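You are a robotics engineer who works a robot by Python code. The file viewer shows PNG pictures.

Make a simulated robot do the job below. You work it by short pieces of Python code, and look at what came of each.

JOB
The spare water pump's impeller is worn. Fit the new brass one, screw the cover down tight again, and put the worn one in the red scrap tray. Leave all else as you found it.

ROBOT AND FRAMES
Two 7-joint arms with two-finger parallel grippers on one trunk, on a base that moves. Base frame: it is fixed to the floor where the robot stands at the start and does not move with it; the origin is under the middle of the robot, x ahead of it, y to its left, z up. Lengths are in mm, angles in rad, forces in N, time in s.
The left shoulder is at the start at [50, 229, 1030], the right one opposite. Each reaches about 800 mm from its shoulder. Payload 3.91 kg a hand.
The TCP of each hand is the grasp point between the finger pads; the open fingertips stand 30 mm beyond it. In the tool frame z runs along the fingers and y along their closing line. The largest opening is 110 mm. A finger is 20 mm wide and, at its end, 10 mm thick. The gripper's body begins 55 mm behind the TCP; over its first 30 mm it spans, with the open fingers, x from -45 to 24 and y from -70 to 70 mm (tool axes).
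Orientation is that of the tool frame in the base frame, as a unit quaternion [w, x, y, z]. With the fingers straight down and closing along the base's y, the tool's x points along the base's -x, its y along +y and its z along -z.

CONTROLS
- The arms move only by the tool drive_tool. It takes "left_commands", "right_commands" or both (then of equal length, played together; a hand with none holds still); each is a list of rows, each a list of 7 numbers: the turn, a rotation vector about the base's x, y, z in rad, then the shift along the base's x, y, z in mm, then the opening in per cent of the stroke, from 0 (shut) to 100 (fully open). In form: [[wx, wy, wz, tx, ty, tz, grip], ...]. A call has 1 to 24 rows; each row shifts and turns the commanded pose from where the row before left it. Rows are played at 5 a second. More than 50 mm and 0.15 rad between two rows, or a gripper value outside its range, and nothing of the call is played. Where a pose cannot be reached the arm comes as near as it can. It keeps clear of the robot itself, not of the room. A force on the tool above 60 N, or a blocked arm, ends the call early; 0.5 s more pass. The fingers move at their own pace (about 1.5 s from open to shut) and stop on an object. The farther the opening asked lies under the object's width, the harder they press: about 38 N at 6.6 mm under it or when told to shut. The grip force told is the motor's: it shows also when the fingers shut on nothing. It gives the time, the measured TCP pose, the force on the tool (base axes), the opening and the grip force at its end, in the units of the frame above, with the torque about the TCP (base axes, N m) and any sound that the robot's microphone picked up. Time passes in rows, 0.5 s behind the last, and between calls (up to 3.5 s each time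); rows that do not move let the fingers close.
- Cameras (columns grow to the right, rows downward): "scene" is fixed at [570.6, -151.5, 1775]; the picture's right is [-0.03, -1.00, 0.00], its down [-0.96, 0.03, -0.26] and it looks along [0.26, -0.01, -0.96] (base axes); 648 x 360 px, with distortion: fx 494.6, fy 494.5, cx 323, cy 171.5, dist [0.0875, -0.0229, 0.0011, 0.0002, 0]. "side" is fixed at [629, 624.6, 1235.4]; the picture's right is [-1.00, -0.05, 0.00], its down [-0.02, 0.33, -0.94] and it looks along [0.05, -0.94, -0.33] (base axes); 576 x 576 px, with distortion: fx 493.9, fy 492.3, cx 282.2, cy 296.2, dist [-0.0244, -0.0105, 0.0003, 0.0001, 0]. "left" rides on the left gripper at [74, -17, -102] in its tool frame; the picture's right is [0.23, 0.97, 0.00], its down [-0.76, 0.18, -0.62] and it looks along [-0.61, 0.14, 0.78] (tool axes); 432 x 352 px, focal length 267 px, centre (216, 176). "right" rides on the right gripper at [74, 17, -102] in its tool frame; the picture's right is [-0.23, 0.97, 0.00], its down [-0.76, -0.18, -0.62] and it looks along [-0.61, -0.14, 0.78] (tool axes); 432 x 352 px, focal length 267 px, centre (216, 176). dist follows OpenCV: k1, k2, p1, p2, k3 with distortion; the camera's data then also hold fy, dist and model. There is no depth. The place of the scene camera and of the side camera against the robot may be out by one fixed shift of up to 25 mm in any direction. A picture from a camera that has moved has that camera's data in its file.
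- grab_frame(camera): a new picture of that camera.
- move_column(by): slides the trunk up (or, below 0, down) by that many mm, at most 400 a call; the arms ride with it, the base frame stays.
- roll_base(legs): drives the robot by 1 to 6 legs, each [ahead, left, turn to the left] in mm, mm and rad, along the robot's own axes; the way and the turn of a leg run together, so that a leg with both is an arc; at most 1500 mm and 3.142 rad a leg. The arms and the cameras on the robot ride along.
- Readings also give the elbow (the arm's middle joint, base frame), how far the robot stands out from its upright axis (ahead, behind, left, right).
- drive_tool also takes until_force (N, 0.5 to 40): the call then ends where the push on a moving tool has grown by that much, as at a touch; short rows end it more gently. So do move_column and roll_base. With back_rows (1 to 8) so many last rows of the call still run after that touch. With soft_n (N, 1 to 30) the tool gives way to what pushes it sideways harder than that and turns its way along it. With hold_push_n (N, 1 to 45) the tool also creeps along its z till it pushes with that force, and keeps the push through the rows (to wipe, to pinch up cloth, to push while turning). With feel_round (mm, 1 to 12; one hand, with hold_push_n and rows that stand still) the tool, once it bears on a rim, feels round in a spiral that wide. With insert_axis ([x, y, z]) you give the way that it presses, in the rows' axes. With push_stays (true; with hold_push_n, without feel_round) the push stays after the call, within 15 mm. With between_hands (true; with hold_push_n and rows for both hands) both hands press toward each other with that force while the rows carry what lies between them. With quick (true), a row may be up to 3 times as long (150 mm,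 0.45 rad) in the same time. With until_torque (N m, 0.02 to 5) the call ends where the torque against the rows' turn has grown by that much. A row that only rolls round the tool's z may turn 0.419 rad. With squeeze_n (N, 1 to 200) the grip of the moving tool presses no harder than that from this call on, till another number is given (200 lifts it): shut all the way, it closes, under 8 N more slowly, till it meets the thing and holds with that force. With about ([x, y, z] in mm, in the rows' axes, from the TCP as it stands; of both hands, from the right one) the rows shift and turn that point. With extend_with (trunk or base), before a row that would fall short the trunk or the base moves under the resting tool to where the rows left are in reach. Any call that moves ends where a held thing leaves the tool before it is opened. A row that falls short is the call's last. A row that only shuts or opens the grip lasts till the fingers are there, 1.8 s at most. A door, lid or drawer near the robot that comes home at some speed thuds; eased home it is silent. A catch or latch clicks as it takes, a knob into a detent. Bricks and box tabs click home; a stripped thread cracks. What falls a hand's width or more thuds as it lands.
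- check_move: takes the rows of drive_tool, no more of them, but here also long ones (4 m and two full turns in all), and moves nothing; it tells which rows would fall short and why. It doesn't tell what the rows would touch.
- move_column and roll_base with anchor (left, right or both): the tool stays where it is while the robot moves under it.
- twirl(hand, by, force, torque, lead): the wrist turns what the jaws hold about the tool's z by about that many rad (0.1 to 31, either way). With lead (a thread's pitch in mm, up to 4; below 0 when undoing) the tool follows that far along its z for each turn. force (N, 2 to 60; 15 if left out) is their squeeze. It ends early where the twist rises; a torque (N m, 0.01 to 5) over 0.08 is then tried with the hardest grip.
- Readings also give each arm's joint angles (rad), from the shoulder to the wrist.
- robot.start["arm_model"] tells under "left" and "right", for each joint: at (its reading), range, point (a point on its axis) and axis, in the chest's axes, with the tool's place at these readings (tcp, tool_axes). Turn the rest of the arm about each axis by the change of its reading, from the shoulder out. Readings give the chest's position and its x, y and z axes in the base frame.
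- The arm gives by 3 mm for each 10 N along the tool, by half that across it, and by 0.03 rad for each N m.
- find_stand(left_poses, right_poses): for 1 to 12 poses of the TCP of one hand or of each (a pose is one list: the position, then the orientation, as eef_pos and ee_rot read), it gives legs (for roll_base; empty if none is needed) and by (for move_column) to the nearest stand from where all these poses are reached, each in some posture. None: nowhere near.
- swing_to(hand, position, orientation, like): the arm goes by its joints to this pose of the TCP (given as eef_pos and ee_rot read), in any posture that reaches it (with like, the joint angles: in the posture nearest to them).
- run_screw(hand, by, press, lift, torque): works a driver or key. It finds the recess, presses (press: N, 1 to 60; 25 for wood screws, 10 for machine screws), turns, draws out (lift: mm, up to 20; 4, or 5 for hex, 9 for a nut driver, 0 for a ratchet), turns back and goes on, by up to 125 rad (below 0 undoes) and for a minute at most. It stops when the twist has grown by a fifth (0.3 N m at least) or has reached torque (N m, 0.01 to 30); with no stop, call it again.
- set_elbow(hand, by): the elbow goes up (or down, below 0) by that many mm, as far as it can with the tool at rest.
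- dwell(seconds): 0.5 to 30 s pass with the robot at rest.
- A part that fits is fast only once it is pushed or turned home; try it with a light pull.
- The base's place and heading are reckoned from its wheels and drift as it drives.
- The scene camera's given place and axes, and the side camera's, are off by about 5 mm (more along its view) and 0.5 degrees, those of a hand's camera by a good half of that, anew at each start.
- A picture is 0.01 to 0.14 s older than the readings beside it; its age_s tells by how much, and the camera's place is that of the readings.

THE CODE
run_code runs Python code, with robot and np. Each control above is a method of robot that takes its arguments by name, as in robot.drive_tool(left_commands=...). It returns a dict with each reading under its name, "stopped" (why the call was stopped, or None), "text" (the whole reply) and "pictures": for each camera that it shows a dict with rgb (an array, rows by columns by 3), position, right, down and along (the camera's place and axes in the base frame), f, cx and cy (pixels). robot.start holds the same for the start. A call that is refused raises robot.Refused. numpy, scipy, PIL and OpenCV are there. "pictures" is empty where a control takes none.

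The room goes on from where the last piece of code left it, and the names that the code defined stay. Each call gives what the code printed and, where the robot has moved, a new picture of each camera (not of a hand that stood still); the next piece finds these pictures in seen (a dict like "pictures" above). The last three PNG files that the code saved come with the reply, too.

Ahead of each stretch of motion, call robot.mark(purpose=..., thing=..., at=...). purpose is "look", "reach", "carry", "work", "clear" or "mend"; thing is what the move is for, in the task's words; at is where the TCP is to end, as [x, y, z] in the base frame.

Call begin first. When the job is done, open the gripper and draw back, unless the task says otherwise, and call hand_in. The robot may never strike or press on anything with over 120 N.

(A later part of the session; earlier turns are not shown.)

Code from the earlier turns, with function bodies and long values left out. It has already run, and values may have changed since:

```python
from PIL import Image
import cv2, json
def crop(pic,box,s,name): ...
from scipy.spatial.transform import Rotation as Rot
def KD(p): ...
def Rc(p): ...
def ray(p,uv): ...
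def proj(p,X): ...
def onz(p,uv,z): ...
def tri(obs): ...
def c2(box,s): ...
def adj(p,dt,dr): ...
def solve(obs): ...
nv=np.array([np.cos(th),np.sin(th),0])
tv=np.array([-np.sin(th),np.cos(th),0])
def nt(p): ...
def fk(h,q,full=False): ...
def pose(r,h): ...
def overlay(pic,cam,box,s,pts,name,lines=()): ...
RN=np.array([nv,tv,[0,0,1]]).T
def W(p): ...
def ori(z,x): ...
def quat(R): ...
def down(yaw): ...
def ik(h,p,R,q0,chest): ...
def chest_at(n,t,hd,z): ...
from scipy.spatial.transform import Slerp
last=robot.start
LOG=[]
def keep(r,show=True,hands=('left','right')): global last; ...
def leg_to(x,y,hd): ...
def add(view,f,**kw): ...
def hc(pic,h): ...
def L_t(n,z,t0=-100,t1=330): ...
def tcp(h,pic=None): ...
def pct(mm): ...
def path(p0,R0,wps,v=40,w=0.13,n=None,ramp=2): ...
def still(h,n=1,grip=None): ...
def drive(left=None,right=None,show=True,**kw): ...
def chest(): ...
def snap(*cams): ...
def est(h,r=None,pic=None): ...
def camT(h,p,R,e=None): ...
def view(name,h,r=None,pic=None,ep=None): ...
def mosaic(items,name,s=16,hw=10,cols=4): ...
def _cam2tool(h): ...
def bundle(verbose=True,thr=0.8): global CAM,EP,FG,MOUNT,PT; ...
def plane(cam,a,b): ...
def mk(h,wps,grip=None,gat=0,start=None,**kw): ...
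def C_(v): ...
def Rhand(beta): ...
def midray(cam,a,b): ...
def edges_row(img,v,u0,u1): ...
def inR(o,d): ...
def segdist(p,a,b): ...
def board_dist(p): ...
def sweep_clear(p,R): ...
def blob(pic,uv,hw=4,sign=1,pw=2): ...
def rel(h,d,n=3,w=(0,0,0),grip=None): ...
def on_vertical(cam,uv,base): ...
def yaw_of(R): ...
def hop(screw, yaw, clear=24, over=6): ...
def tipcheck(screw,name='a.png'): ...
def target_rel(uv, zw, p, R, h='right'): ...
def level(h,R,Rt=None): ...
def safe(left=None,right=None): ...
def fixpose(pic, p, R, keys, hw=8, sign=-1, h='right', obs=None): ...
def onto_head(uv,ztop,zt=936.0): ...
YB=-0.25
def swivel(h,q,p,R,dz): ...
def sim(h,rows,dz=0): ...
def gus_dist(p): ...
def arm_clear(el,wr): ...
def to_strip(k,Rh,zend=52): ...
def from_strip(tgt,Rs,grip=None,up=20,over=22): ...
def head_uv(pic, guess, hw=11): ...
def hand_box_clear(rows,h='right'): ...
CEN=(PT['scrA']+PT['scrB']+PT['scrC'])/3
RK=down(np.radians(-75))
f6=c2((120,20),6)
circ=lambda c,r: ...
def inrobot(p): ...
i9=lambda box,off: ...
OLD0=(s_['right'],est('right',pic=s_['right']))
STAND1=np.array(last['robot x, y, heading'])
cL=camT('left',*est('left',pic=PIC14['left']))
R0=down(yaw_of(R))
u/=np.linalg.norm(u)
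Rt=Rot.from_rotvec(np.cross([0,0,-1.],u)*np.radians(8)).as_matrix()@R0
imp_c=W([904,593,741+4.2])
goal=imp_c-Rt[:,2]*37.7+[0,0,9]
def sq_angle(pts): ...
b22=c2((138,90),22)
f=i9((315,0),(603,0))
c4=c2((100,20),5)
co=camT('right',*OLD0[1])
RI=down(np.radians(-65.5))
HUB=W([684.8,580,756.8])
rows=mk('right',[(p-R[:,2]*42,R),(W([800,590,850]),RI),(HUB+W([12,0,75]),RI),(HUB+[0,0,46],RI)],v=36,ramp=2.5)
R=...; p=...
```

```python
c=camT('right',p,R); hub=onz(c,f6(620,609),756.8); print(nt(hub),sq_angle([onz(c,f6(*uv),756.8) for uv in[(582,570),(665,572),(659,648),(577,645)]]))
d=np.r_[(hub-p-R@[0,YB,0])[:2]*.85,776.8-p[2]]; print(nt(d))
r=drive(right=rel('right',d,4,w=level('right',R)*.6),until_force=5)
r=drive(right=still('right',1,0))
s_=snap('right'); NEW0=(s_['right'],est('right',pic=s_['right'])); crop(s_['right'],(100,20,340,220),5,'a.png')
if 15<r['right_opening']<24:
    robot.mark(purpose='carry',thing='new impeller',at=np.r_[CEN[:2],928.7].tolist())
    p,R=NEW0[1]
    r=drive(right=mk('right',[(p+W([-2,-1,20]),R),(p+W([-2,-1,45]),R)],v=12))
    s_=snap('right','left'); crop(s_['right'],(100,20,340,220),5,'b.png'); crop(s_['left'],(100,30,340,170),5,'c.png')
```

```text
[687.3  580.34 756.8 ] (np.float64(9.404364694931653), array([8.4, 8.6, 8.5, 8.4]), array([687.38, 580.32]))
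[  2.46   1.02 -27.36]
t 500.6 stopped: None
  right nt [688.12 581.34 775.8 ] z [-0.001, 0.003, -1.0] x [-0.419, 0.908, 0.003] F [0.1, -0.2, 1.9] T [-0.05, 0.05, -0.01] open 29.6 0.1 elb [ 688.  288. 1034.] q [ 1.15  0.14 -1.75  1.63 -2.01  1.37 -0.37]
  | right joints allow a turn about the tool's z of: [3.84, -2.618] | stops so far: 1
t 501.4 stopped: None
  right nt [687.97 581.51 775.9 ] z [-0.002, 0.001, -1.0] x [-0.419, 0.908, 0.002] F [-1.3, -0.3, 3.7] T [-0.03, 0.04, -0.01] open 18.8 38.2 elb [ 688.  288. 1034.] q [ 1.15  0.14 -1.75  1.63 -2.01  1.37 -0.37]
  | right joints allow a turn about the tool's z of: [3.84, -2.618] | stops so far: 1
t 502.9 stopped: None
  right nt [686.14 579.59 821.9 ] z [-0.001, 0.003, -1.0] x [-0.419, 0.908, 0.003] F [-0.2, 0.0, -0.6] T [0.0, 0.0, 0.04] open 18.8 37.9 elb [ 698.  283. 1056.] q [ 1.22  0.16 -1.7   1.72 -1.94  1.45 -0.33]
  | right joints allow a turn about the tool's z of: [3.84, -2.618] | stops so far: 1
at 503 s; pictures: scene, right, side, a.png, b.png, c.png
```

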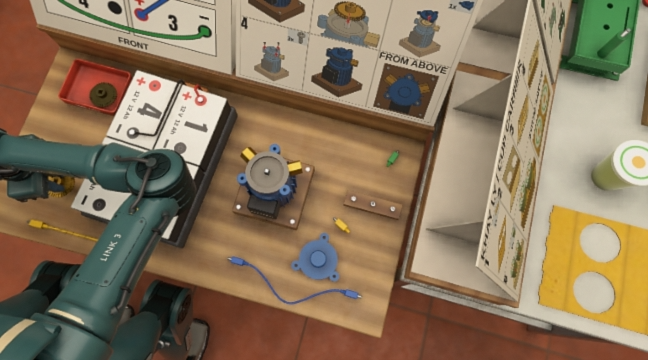

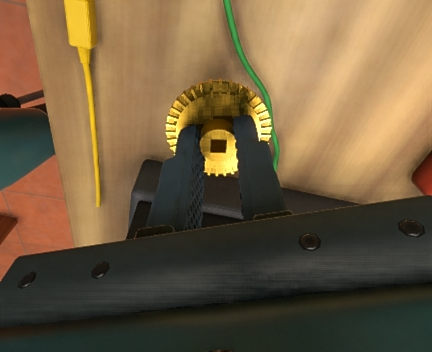

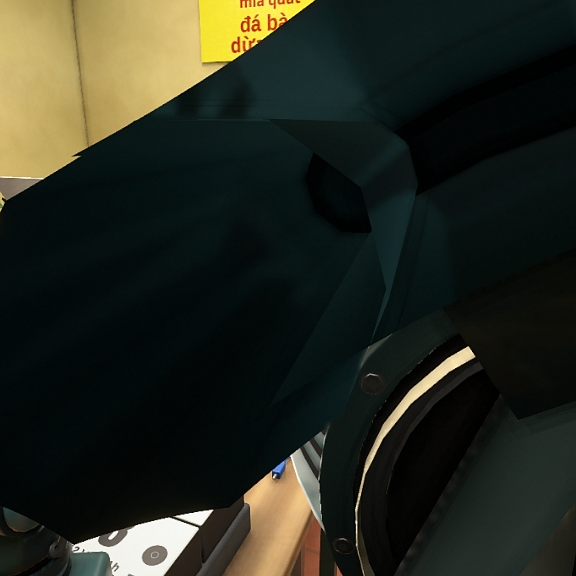

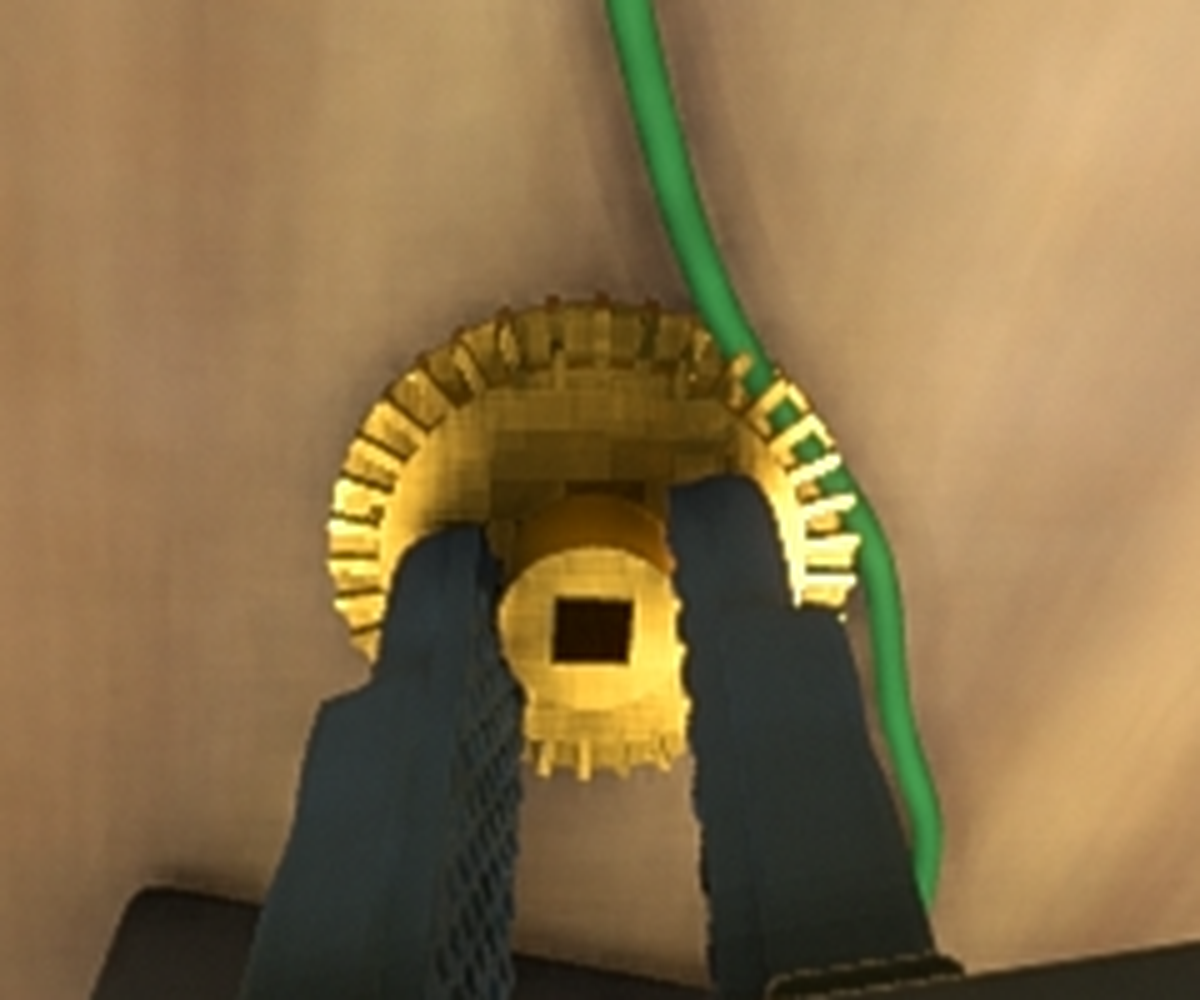

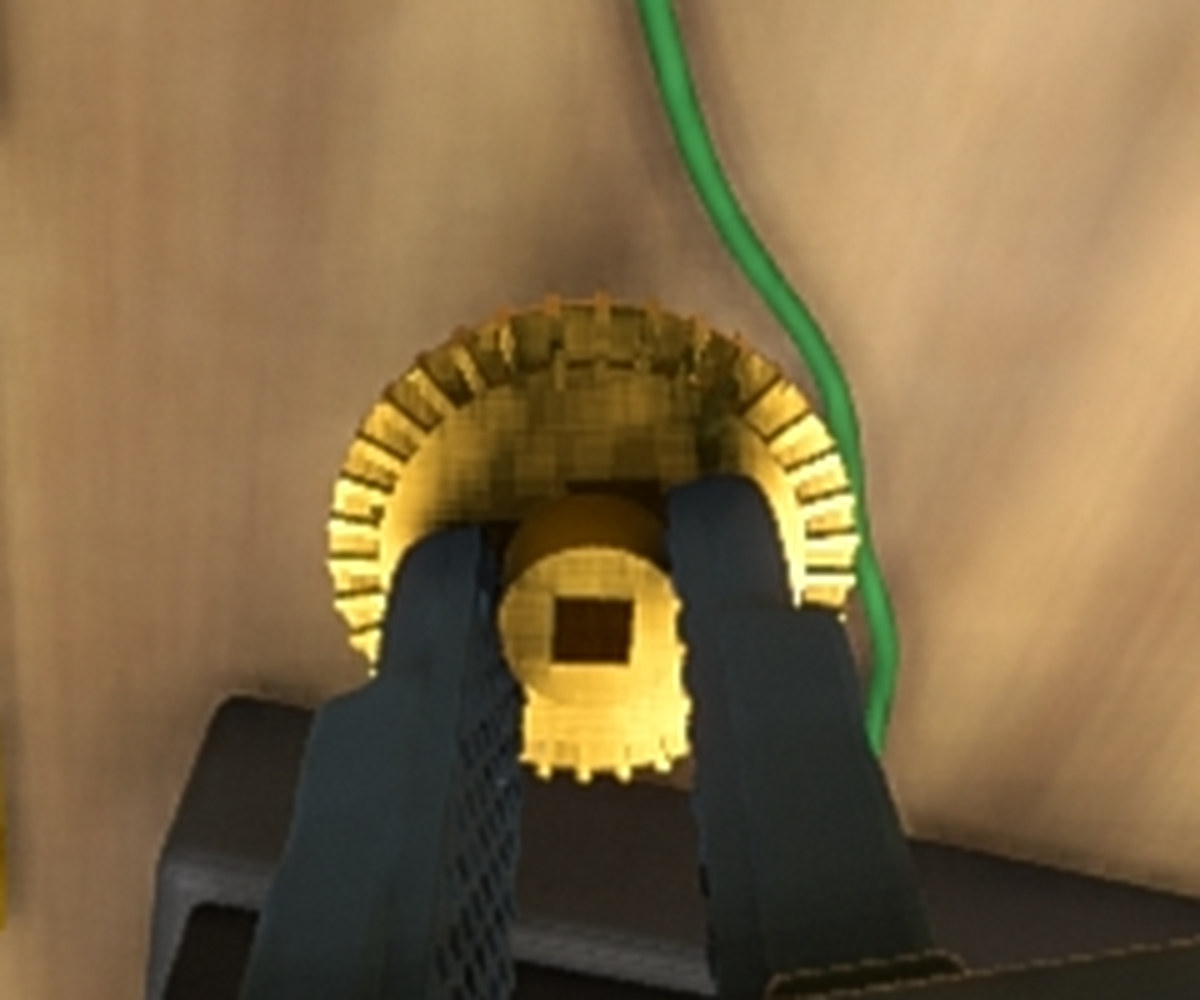

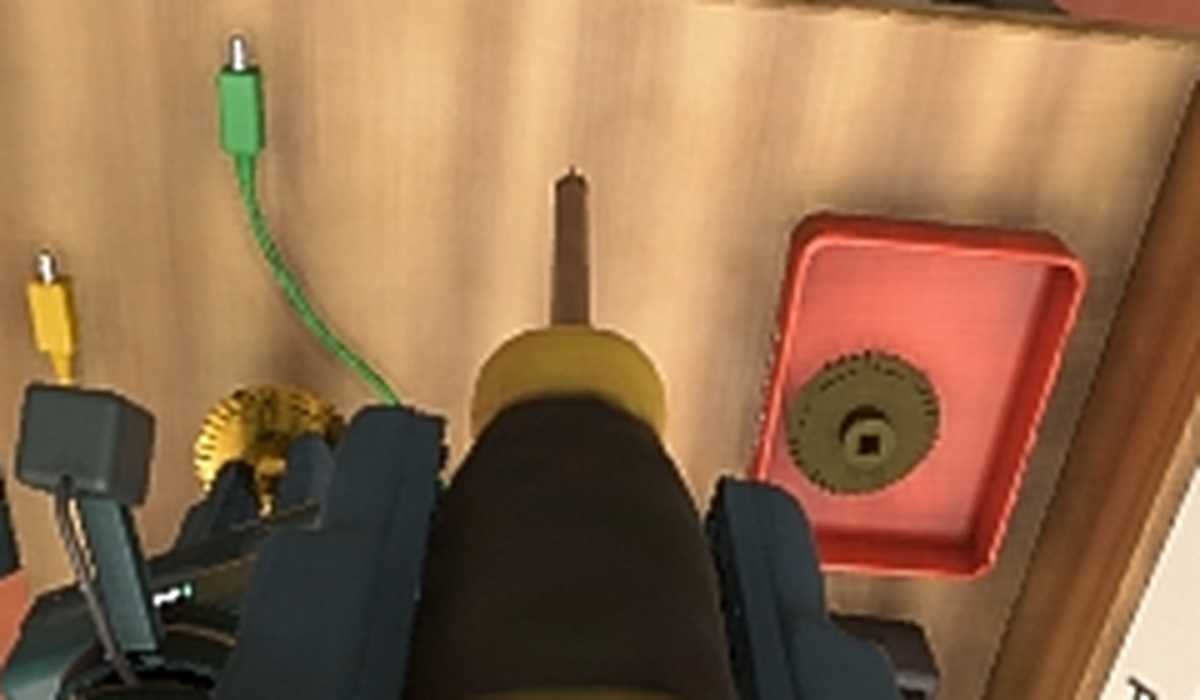

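```python
print(STAND1, leg_to(*STAND1))
print({k:nt(v).round(1).tolist() for k,v in PT.items()})
print(nt(OLD0[1][0]), np.degrees(yaw_of(OLD0[1][1])))
s=snap('scene','side','right','left')
Image.fromarray(s['scene']['rgb']).resize((1296,720),Image.LANCZOS).save('a.png')
Image.fromarray(s['right']['rgb']).resize((864,704),Image.LANCZOS).save('b.png')
Image.fromarray(OLD0[0]['rgb']).resize((864,704),Image.LANCZOS).save('c.png')
```

```text
[385.2  149.4   -0.37] [-14.860416694349547, -267.9923383630724, -0.13499999999999998]
{'scrA': [837.5, 163.8, 909.6], 'scrB': [767.3, 204.5, 909.6], 'scrC': [767.3, 123.1, 909.6], 'knob': [790.1, 164.0, 924.6], 'boltNL': [732.8, 221.6, 772.1], 'boltNR': [732.8, 105.8, 770.9], 'boltFR': [848.8, 105.5, 771.0], 'h1': [815.6, -4.1, 755.5], 'h2': [815.8, -46.2, 755.2], 'h3': [815.8, -88.0, 755.3], 'yplug': [765.1, 25.0, 746.0], 'blue': [627.9, 214.4, 746.2], 'yend': [596.0, 458.9, 743.3], 'bat2-': [652.5, 362.0, 838.9], 'bat1-': [805.2, 354.6, 839.9], 'bat2c': [631.1, 315.0, 835.4], 'imp': [684.4, 586.1, 735.3], 'blue2': [626.9, -69.2, 747.5], 'tip': [939.5, 12.0, 745.9], 'collar': [939.3, 113.3, 754.5], 'ghole': [942.9, 201.5, 772.1], 'gplug': [948.1, -70.7, 746.0], 'boltFL': [849.1, 221.0, 770.7], 'bat2+': [760.5, 356.5, 839.9], 'tip8': [767.0, 203.5, 934.4], 'scrC2': [767.1, 123.2, 911.0], 'scrA2': [837.9, 164.1, 910.5]}
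[791.65 163.44 928.39] -75.01960684272204
at 503 s; pictures: a.png, b.png, c.png
```

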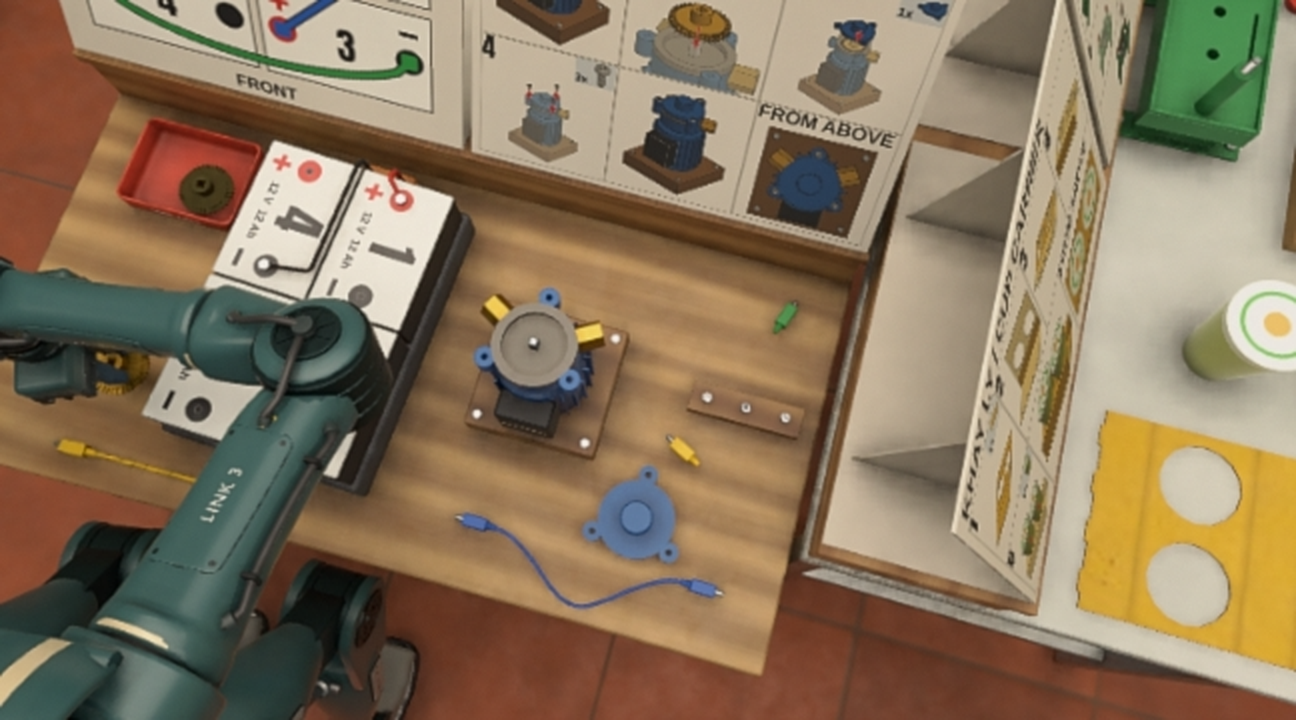

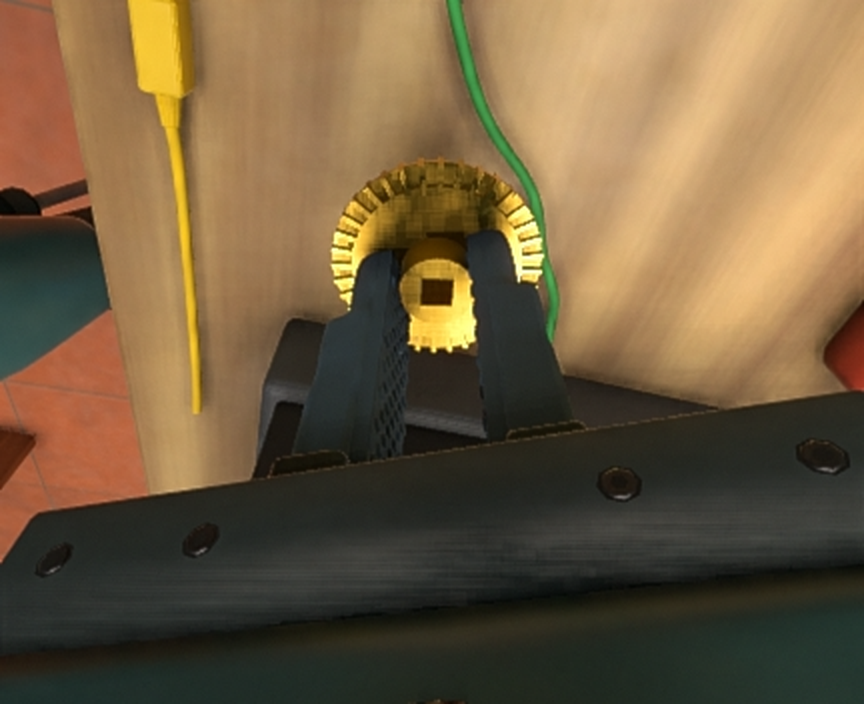

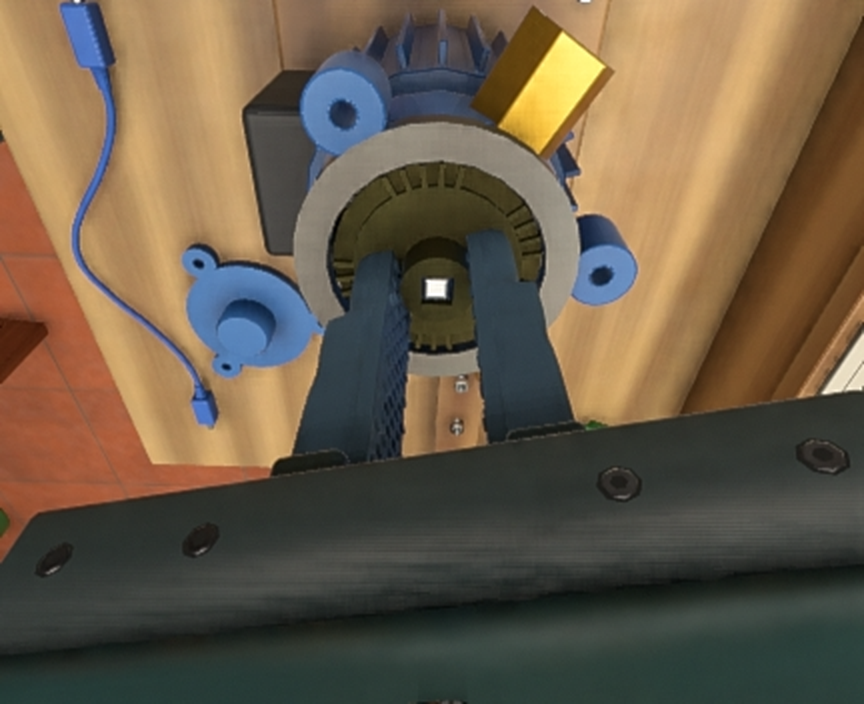

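```python
x0,y0,h0=last['robot x, y, heading']
def rebase(p,R,frm,to):
    Rz=Rot.from_euler('z',to[2]-frm[2]).as_matrix()
    return np.r_[to[:2],0]+Rz@(np.array(p)-np.r_[frm[:2],0]),Rz@R
goal=W([791.6,163.4,990]); 
pg,Rg=rebase(goal,RK,STAND1,np.array([x0,y0,h0]))
print(nt(pg),np.degrees(yaw_of(Rg)))
p,R=est('right'); print(nt(p))
rows=mk('right',[(p+[0,0,60],R),(W([nt(p)[0]+30,nt(p)[1]-8,945]),R),(pg,Rg)],v=35,ramp=2)
print(len(rows),safe(right=rows),sim('right',rows))
q=np.array(last['right_joint angles']); pp,RR=p.copy(),R.copy()
for row in rows:
    pp=pp+row[3:6]; RR=Rot.from_rotvec(row[:3]).as_matrix()@RR; q,e,el=ik('right',pp,RR,q,chest())
print('elbow after roll',nt(rebase(el,np.eye(3),np.array([x0,y0,h0]),STAND1)[0]))
print('L after roll',nt(rebase(est('left')[0],np.eye(3),np.array([x0,y0,h0]),STAND1)[0]))
for r in LOG[-12:]: print(r.get('clock'),r['stopped'],r.get('robot x, y, heading'),nt(r['right_elbow']).round() if 'right_elbow' in r else None, nt(r['right_eef_pos']).round())
```

```text
[816.27 494.7  990.  ] -67.26506976573388
[685.69 579.81 821.89]
10 True min clearance to board 349, ik err 0.0, elbow [ 705.  218. 1146.] q [ 1.5   0.38 -1.43  1.58 -1.64  1.69 -0.71]
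elbow after roll [ 643.86  -96.26 1145.94]
L after roll [ 784.88  410.18 1118.59]
480.9 None [385.2, 149.4, -0.369] [ 644.  -94. 1116.] [792. 164. 929.]
481.5 None [385.2, 149.4, -0.369] [ 644.  -94. 1116.] [791. 164. 929.]
483.9 None [385.2, 149.4, -0.369] [ 647.  -97. 1135.] [791. 165. 964.]
484.6 None [385.2, 149.4, -0.369] [ 644.  -97. 1144.] [792. 164. 988.]
491.6 stopped in leg 1: the robot was blocked (the scanner: something stands in the base's way); the commanded pose is now the measured one [478.9, 400.7, -0.234] [ 707.  221. 1146.] [814. 496. 987.]
494.3 None [478.9, 400.7, -0.234] [ 691.  353. 1059.] [900. 591. 791.]
495.8 stopped in row 5 (right hand): the force on the tool changed by as much as was asked; the commanded pose now lies on the row's line, as far along as the tool got [478.9, 400.7, -0.234] [ 690.  359. 1057.] [899. 591. 784.]
496.4 None [478.9, 400.7, -0.234] [ 692.  360. 1055.] [899. 590. 785.]
499.0 None [478.9, 400.7, -0.234] [ 694.  283. 1044.] [685. 579. 804.]
500.6 None [478.9, 400.7, -0.234] [ 688.  288. 1034.] [688. 581. 776.]
501.4 None [478.9, 400.7, -0.234] [ 688.  288. 1034.] [688. 582. 776.]
502.9 None [478.9, 400.7, -0.234] [ 698.  283. 1056.] [686. 580. 822.]
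at 503 s; pictures: scene, side
```

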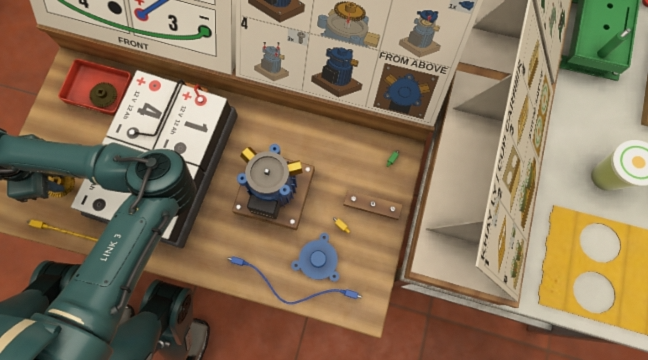

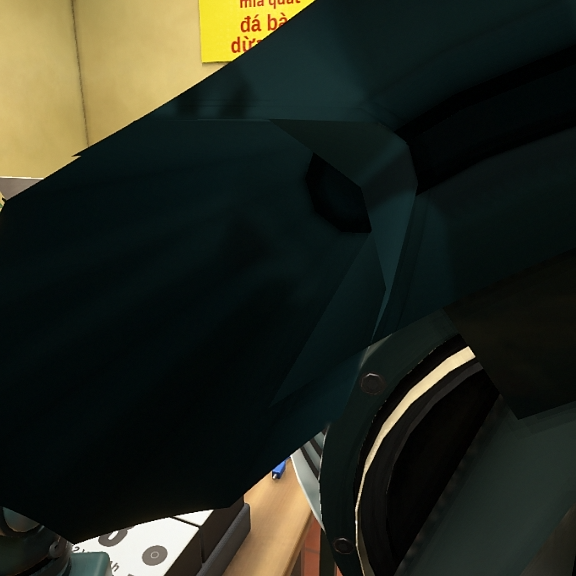

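```python
robot.mark(purpose='carry',thing='new brass impeller',at=[float(x) for x in W([791.6,163.4,990])])
drive(right=rows)
r=keep(robot.roll_base(legs=[leg_to(*STAND1)]))
print(r['robot x, y, heading'])
s=snap('scene','side','right'); p,R=est('right',pic=s['right']); print(nt(p),np.degrees(yaw_of(R)))
overlay(s['right'],camT('right',p,R),(0,0,432,352),3,[PT[k] for k in ('boltNL','boltNR','boltFR','boltFL','h1','h2','h3','yplug','blue','blue2','gplug')]+[W([837.5,163.8,897.7]),W([767.3,204.5,897.7]),W([767.3,123.1,897.7]),W([790.7,163.8,908])],'a.png')
```

```text
t 505.5 stopped: None
  right nt [816.09 495.54 988.1 ] z [0.001, -0.003, -1.0] x [-0.384, 0.923, -0.003] F [-0.6, -0.4, -1.4] T [0.03, 0.0, -0.02] open 18.8 38.6 elb [ 707.  218. 1147.] q [ 1.5   0.38 -1.44  1.58 -1.64  1.68 -0.7 ]
  | right joints allow a turn about the tool's z of: [3.665, -2.269] | stops so far: 1
t 508.6 stopped: None
  left nt [ 784.65  412.93 1117.8 ] z [0.001, -0.004, -1.0] x [0.273, 0.962, -0.004] F [-0.2, 0.3, -0.7] T [0.0, -0.01, -0.01] open 29.2 38.2 elb [ 632.  665. 1235.] q [ 1.87  0.76 -1.51  1.74 -1.31  1.79  2.38]
  right nt [791.19 166.07 987.9 ] z [-0.002, -0.003, -1.0] x [-0.253, 0.968, -0.003] F [-0.3, 0.2, -0.8] T [-0.03, -0.01, 0.01] open 18.8 37.9 elb [ 647.  -95. 1146.] q [ 1.5   0.38 -1.44  1.58 -1.64  1.68 -0.7 ]
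  | stops so far: 1
[385.3, 149.6, -0.366]
[791.45 166.11 988.25] -75.37121405467252
at 509 s; pictures: scene, right, left, side, a.png
```

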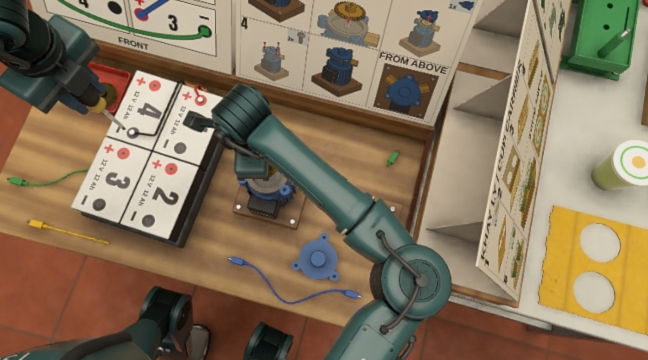

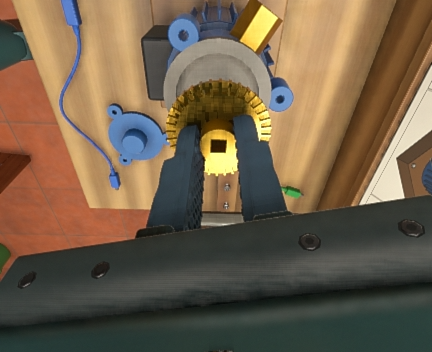

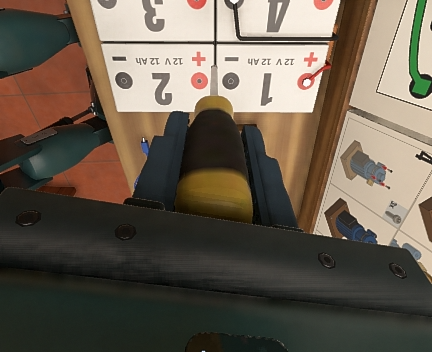

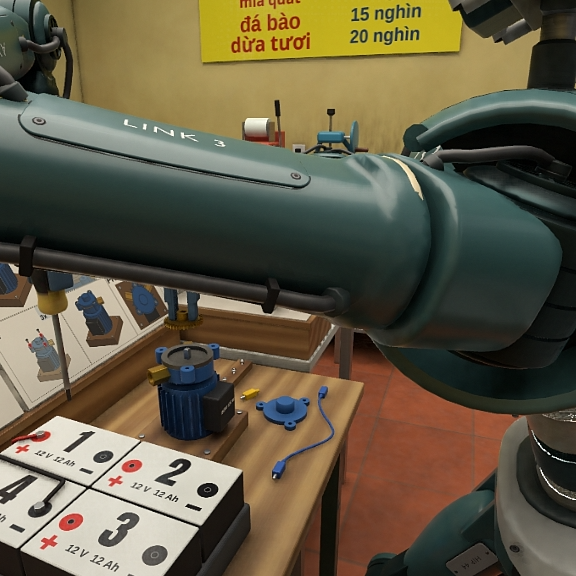

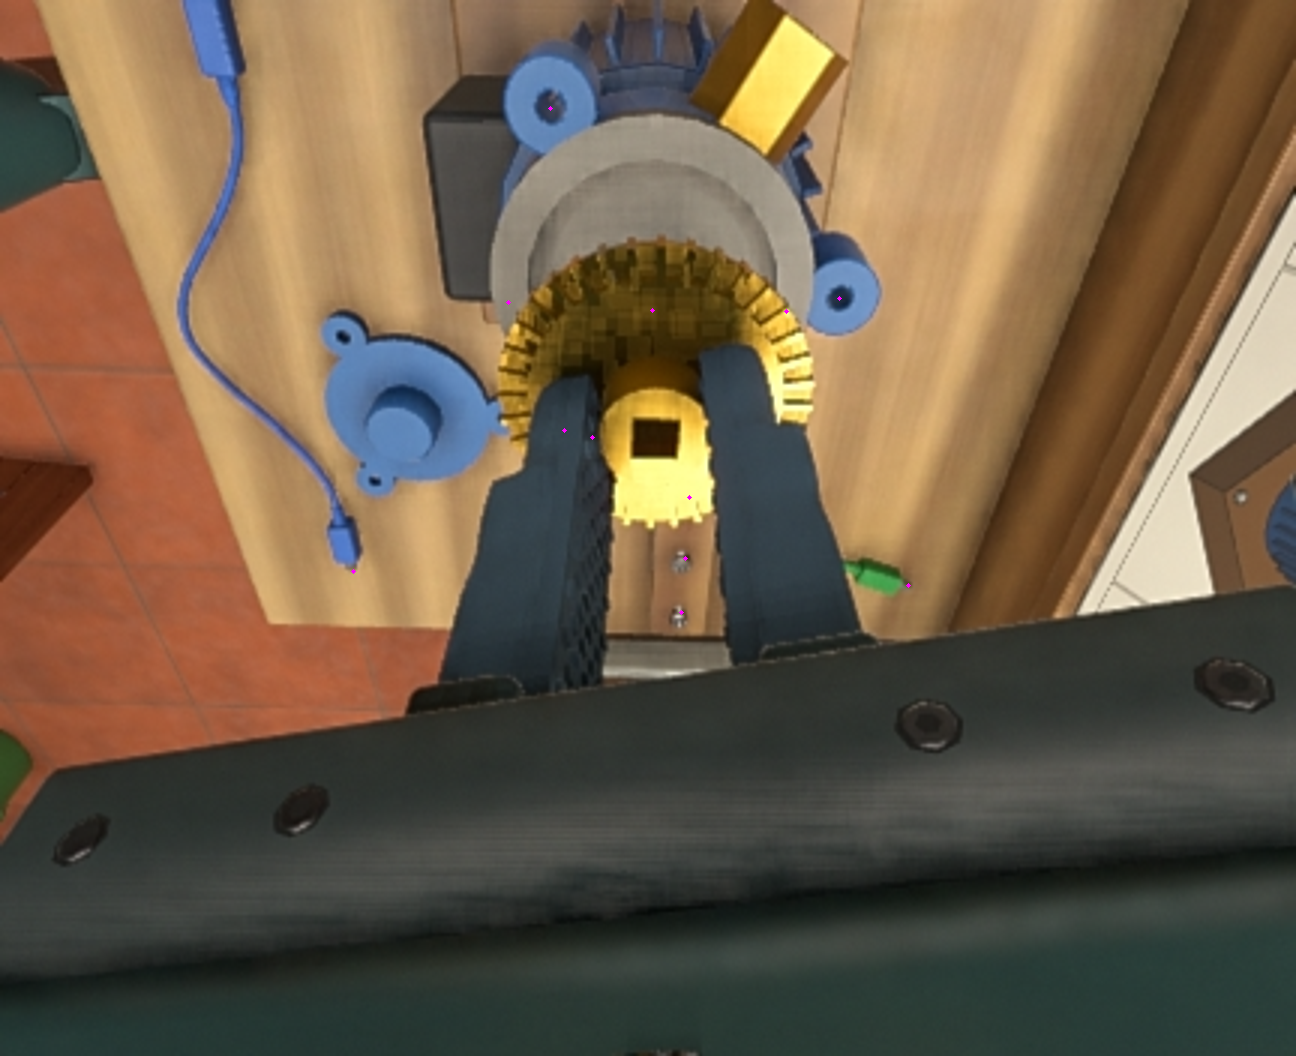

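```python
TH={'A':W([837.5,163.8,897.7]),'B':W([767.3,204.5,897.7]),'C':W([767.3,123.1,897.7])}
def ring_center(pic,cam,X,r_out=(8,14),dark=True):
    # rectify round X on its own level plane, find the dark hole's centre
    N=161; g=(np.arange(N)-N//2)*0.1
    A,B=np.meshgrid(g,g); P_=X+A.reshape(-1,1)*nv+B.reshape(-1,1)*tv
    uv=proj(cam,P_).astype(np.float32).reshape(N,N,2)
    im=cv2.remap(pic['rgb'],uv[...,0],uv[...,1],cv2.INTER_CUBIC)
    return im
def rect(pic,cam,X,half=14,res=0.1):
    N=int(2*half/res)+1; g=(np.arange(N)-N//2)*res
    A,B=np.meshgrid(g,g); P_=X-B.reshape(-1,1)*nv-A.reshape(-1,1)*tv   # up = +n, left = +t
    uv=proj(cam,P_).astype(np.float32).reshape(N,N,2)
    return cv2.remap(pic['rgb'],uv[...,0],uv[...,1],cv2.INTER_CUBIC)
def ann(im,res=0.1,rs=()):
    im=im.copy(); c=im.shape[0]//2
    cv2.drawMarker(im,(c,c),(255,0,255),cv2.MARKER_CROSS,9,1)
    for r_ in rs: 
        for a in range(0,360,30): cv2.ellipse(im,(c,c),(int(r_/res),)*2,0,a,a+8,(0,255,0),1,cv2.LINE_AA)
    return im
c0=camT('right',*OLD0[1]); c1=camT('right',p,R)
t=[[ann(rect(pic,cam,TH[k]),rs=(2.5,9)) for k in 'AB'] for pic,cam in((OLD0[0],c0),(s['right'],c1))]
Image.fromarray(np.vstack([np.hstack(x) for x in t])).resize((1124,1124)).save('a.png')
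for pic,cam in((OLD0[0],c0),(s['right'],c1)):
    for k in 'AB':
        uv=blob(pic,proj(cam,TH[k]),hw=9,sign=-1); print(k,uv,nt(onz(cam,uv,897.7)))
```

```text
A (np.float64(300.2564060293728), np.float64(137.6054961044174)) [838.1  163.72 897.7 ]
B (np.float64(170.87994409295297), np.float64(56.674192232700655)) [767.66 204.47 897.7 ]
A (np.float64(279.685736677116), np.float64(99.01057993730407)) [837.8  163.75 897.7 ]
B (np.float64(182.50024789291027), np.float64(35.22248124980221)) [767.15 204.62 897.7 ]
at 509 s; pictures: a.png
```

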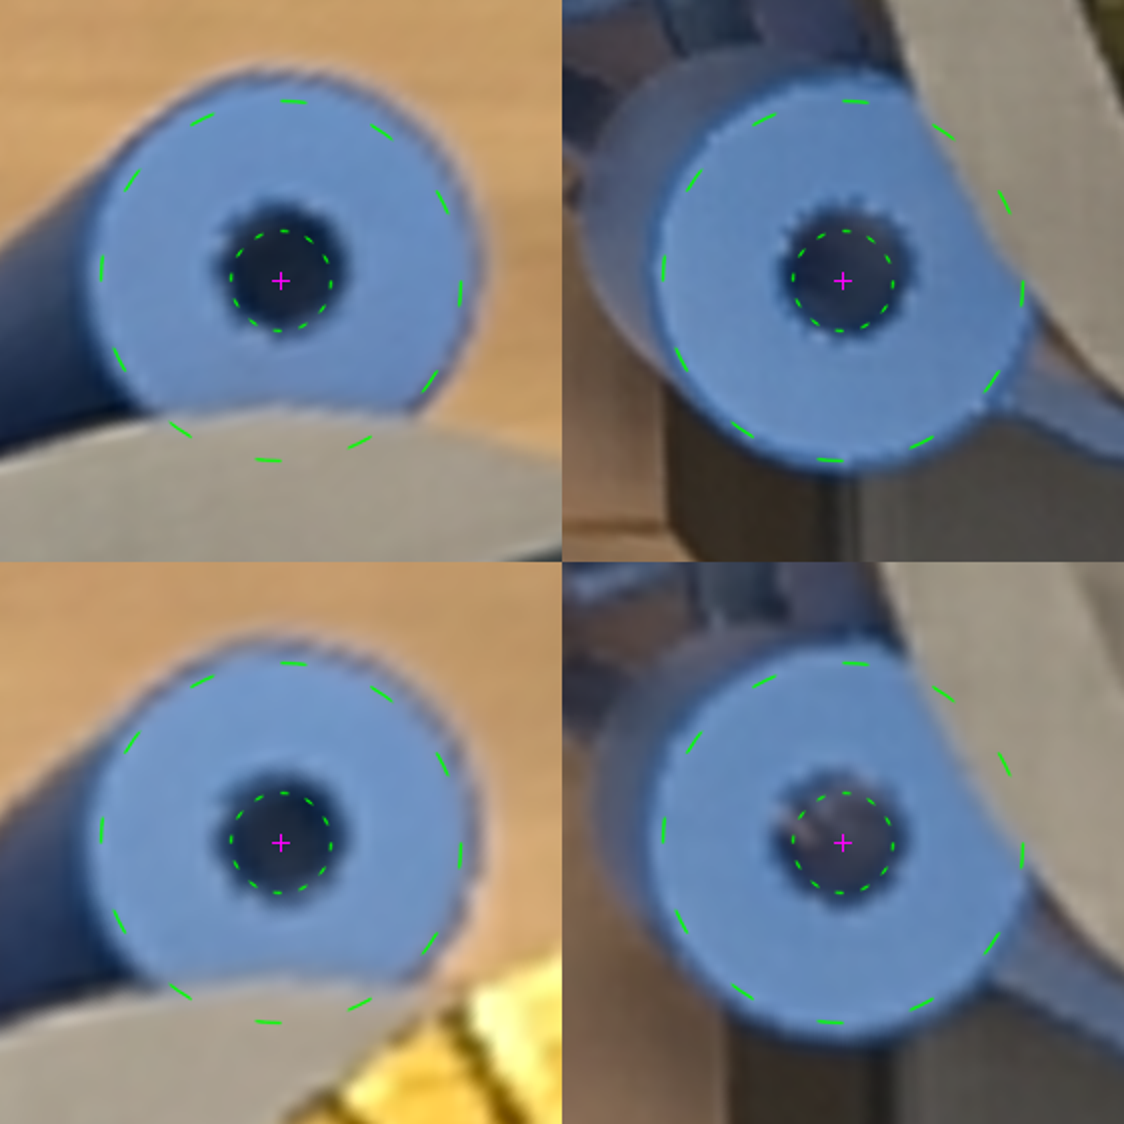

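```python
robot.mark(purpose='carry',thing='new brass impeller onto the pump shaft',at=[float(x) for x in W([791.2,163.5,928.5])])
g=W([791.25,163.55,948.5])
drive(right=mk('right',[(g+[0,0,15],RK),(g,RK)],v=14,ramp=2))
def impcheck():
    global s,p,R
    s=snap('right','side'); p,R=est('right',pic=s['right']); cam=camT('right',p,R)
    ref={'A':W([838.1,163.72,897.7]),'B':W([767.66,204.47,897.7])}
    d=[onz(cam,blob(s['right'],proj(cam,TH[k]),hw=9,sign=-1),897.7)-ref[k] for k in 'AB']
    print('est',nt(p),'yaw',np.degrees(yaw_of(R)),'tilt',nt(R[:,2]*1000)[:2],'world offs',[nt(x) for x in d])
    pe=p-np.mean(d,0); now=pe+R@[0,0,37]; old=OLD0[1][0]+OLD0[1][1]@[0,0,37]
    print('underside now - old',nt(now-old))
    crop(s['right'],(100,20,340,220),5,'a.png')
    u,v=proj(CAM['D'],W([790.7,163.8,915])).round().astype(int); crop(s['side'],(u-45,v-45,u+45,v+35),10,'b.png')
    return now-old
d=impcheck()
```

```text
t 509.8 stopped: None
  right nt [791.53 163.56 948.2 ] z [0.001, -0.003, -1.0] x [-0.264, 0.965, -0.003] F [-0.4, 0.7, -1.3] T [0.0, 0.01, -0.02] open 18.8 37.9 elb [ 640.  -96. 1126.] q [ 1.44  0.39 -1.48  1.58 -1.7   1.62 -0.73]
  | right joints allow a turn about the tool's z of: [3.84, -2.269] | stops so far: 1
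est [791.17 162.99 948.01] yaw -74.7541270332104 tilt [-0.11 -2.17] world offs [array([-0.88,  0.54,  0.  ]), array([-1.07,  0.62,  0.  ])]
underside now - old [ 0.63 -0.97 19.62]
at 510 s; pictures: scene, right, side, a.png, b.png
```

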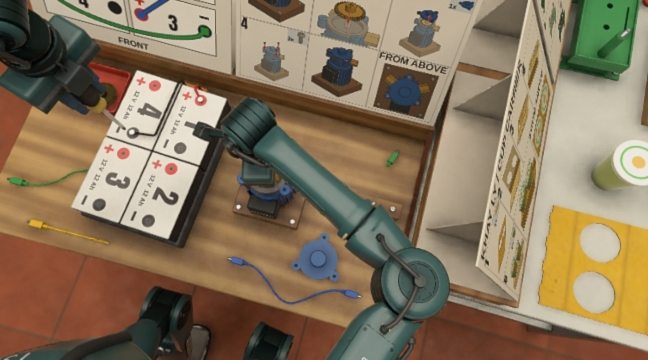

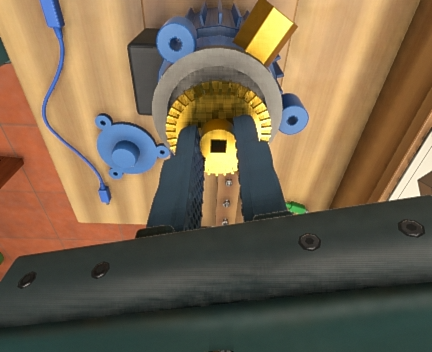

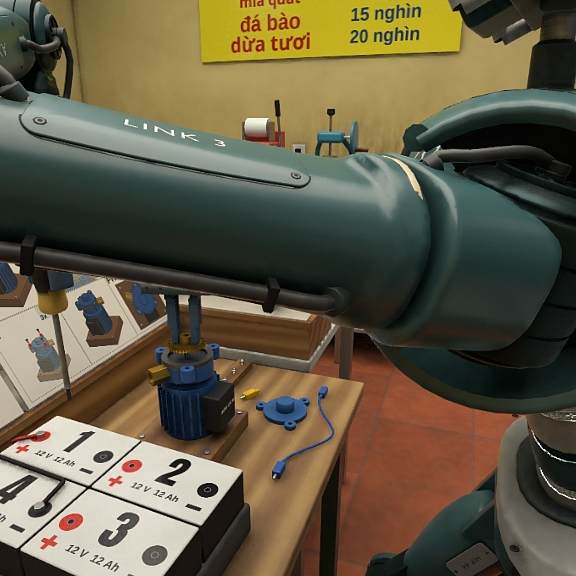

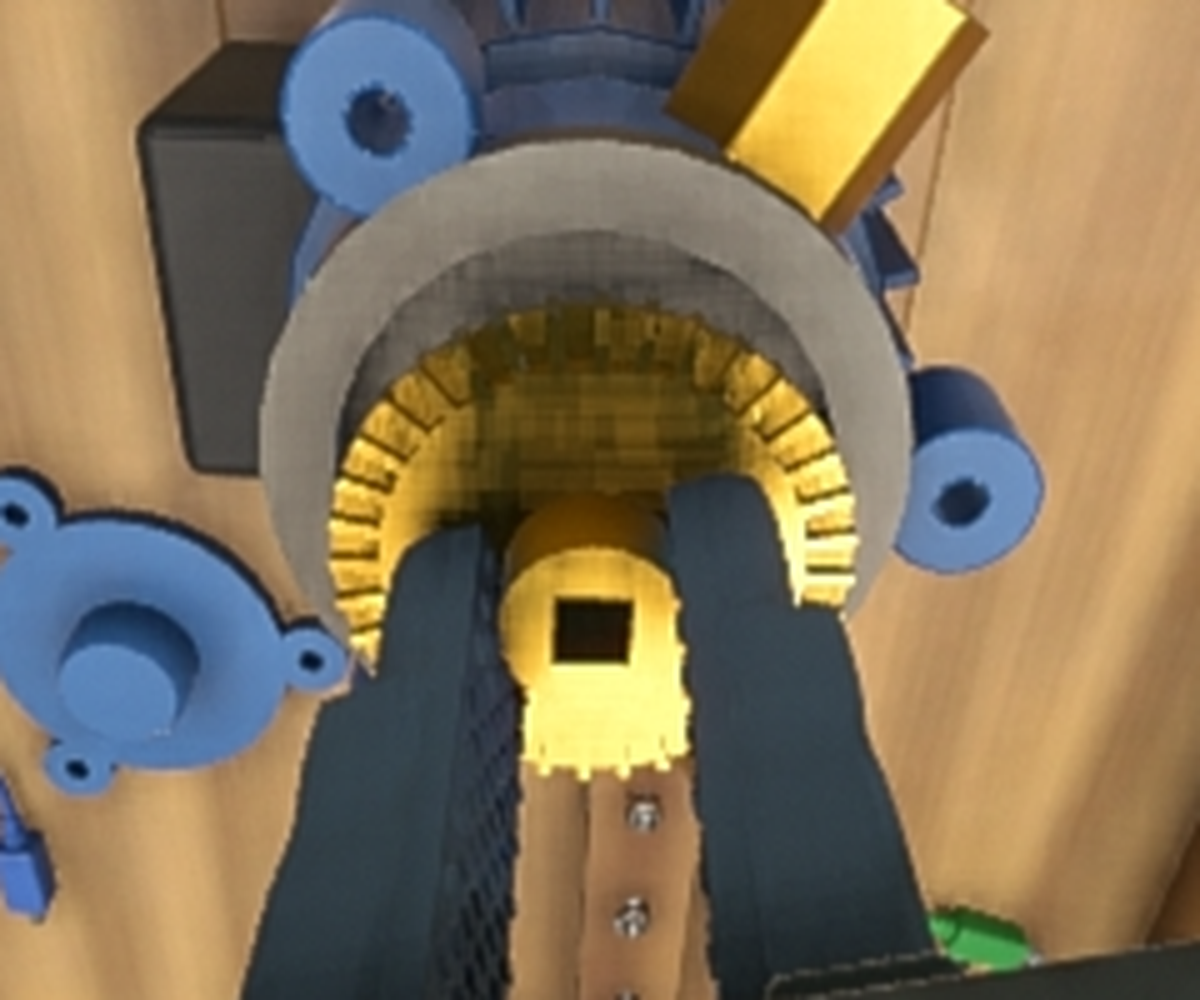

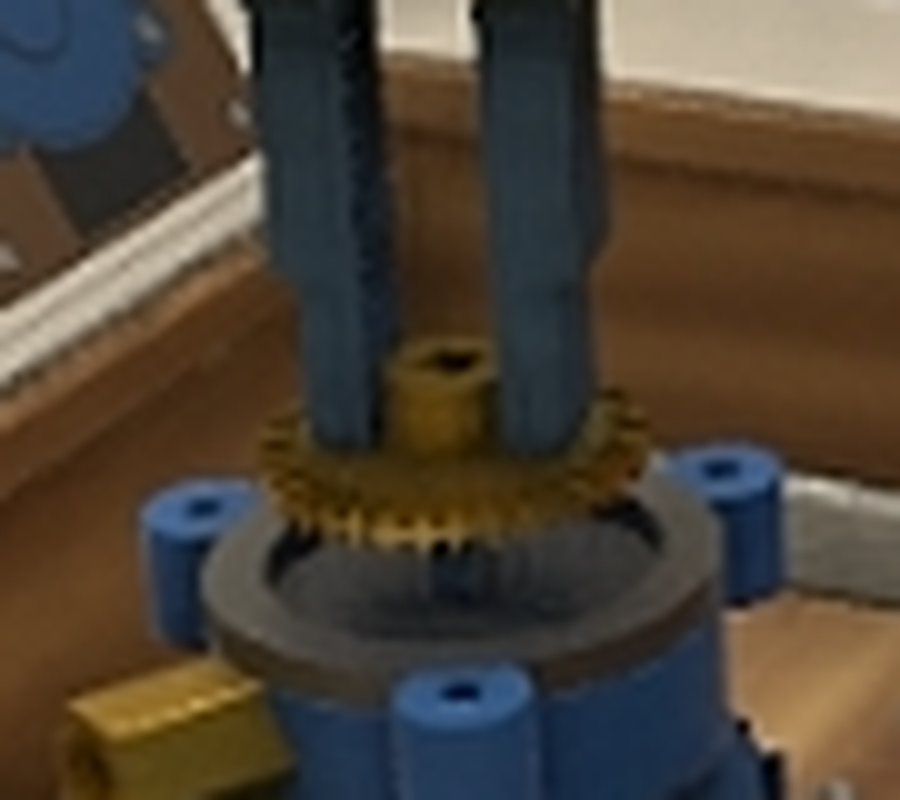

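```python
robot.mark(purpose='work',thing='slide the new brass impeller onto the shaft',at=[float(x) for x in W([791.2,163.5,928.5])])
rows=rel('right',W([-0.5,0.9,-1.2]),n=2)+still('right',1)+rel('right',[0,0,-21.5],n=9)
r=drive(right=rows,until_force=7)
d=impcheck()
```

```text
t 512.4 stopped: None
  right nt [790.21 163.79 928.6 ] z [0.002, -0.005, -1.0] x [-0.264, 0.965, -0.006] F [-0.2, -2.7, 2.8] T [-0.02, 0.01, -0.03] open 18.8 37.7 elb [ 641.  -93. 1121.] q [ 1.41  0.38 -1.5   1.58 -1.73  1.58 -0.72]
  | right joints allow a turn about the tool's z of: [3.84, -2.269] | stops so far: 1
est [790.1  163.87 928.  ] yaw -74.80061085809915 tilt [ 1.54 -4.23] world offs [array([-0.51,  0.07,  0.  ]), array([-1.14,  0.55,  0.  ])]
underside now - old [-0.53  0.1  -0.39]
at 512 s; pictures: scene, right, side, a.png, b.png
```

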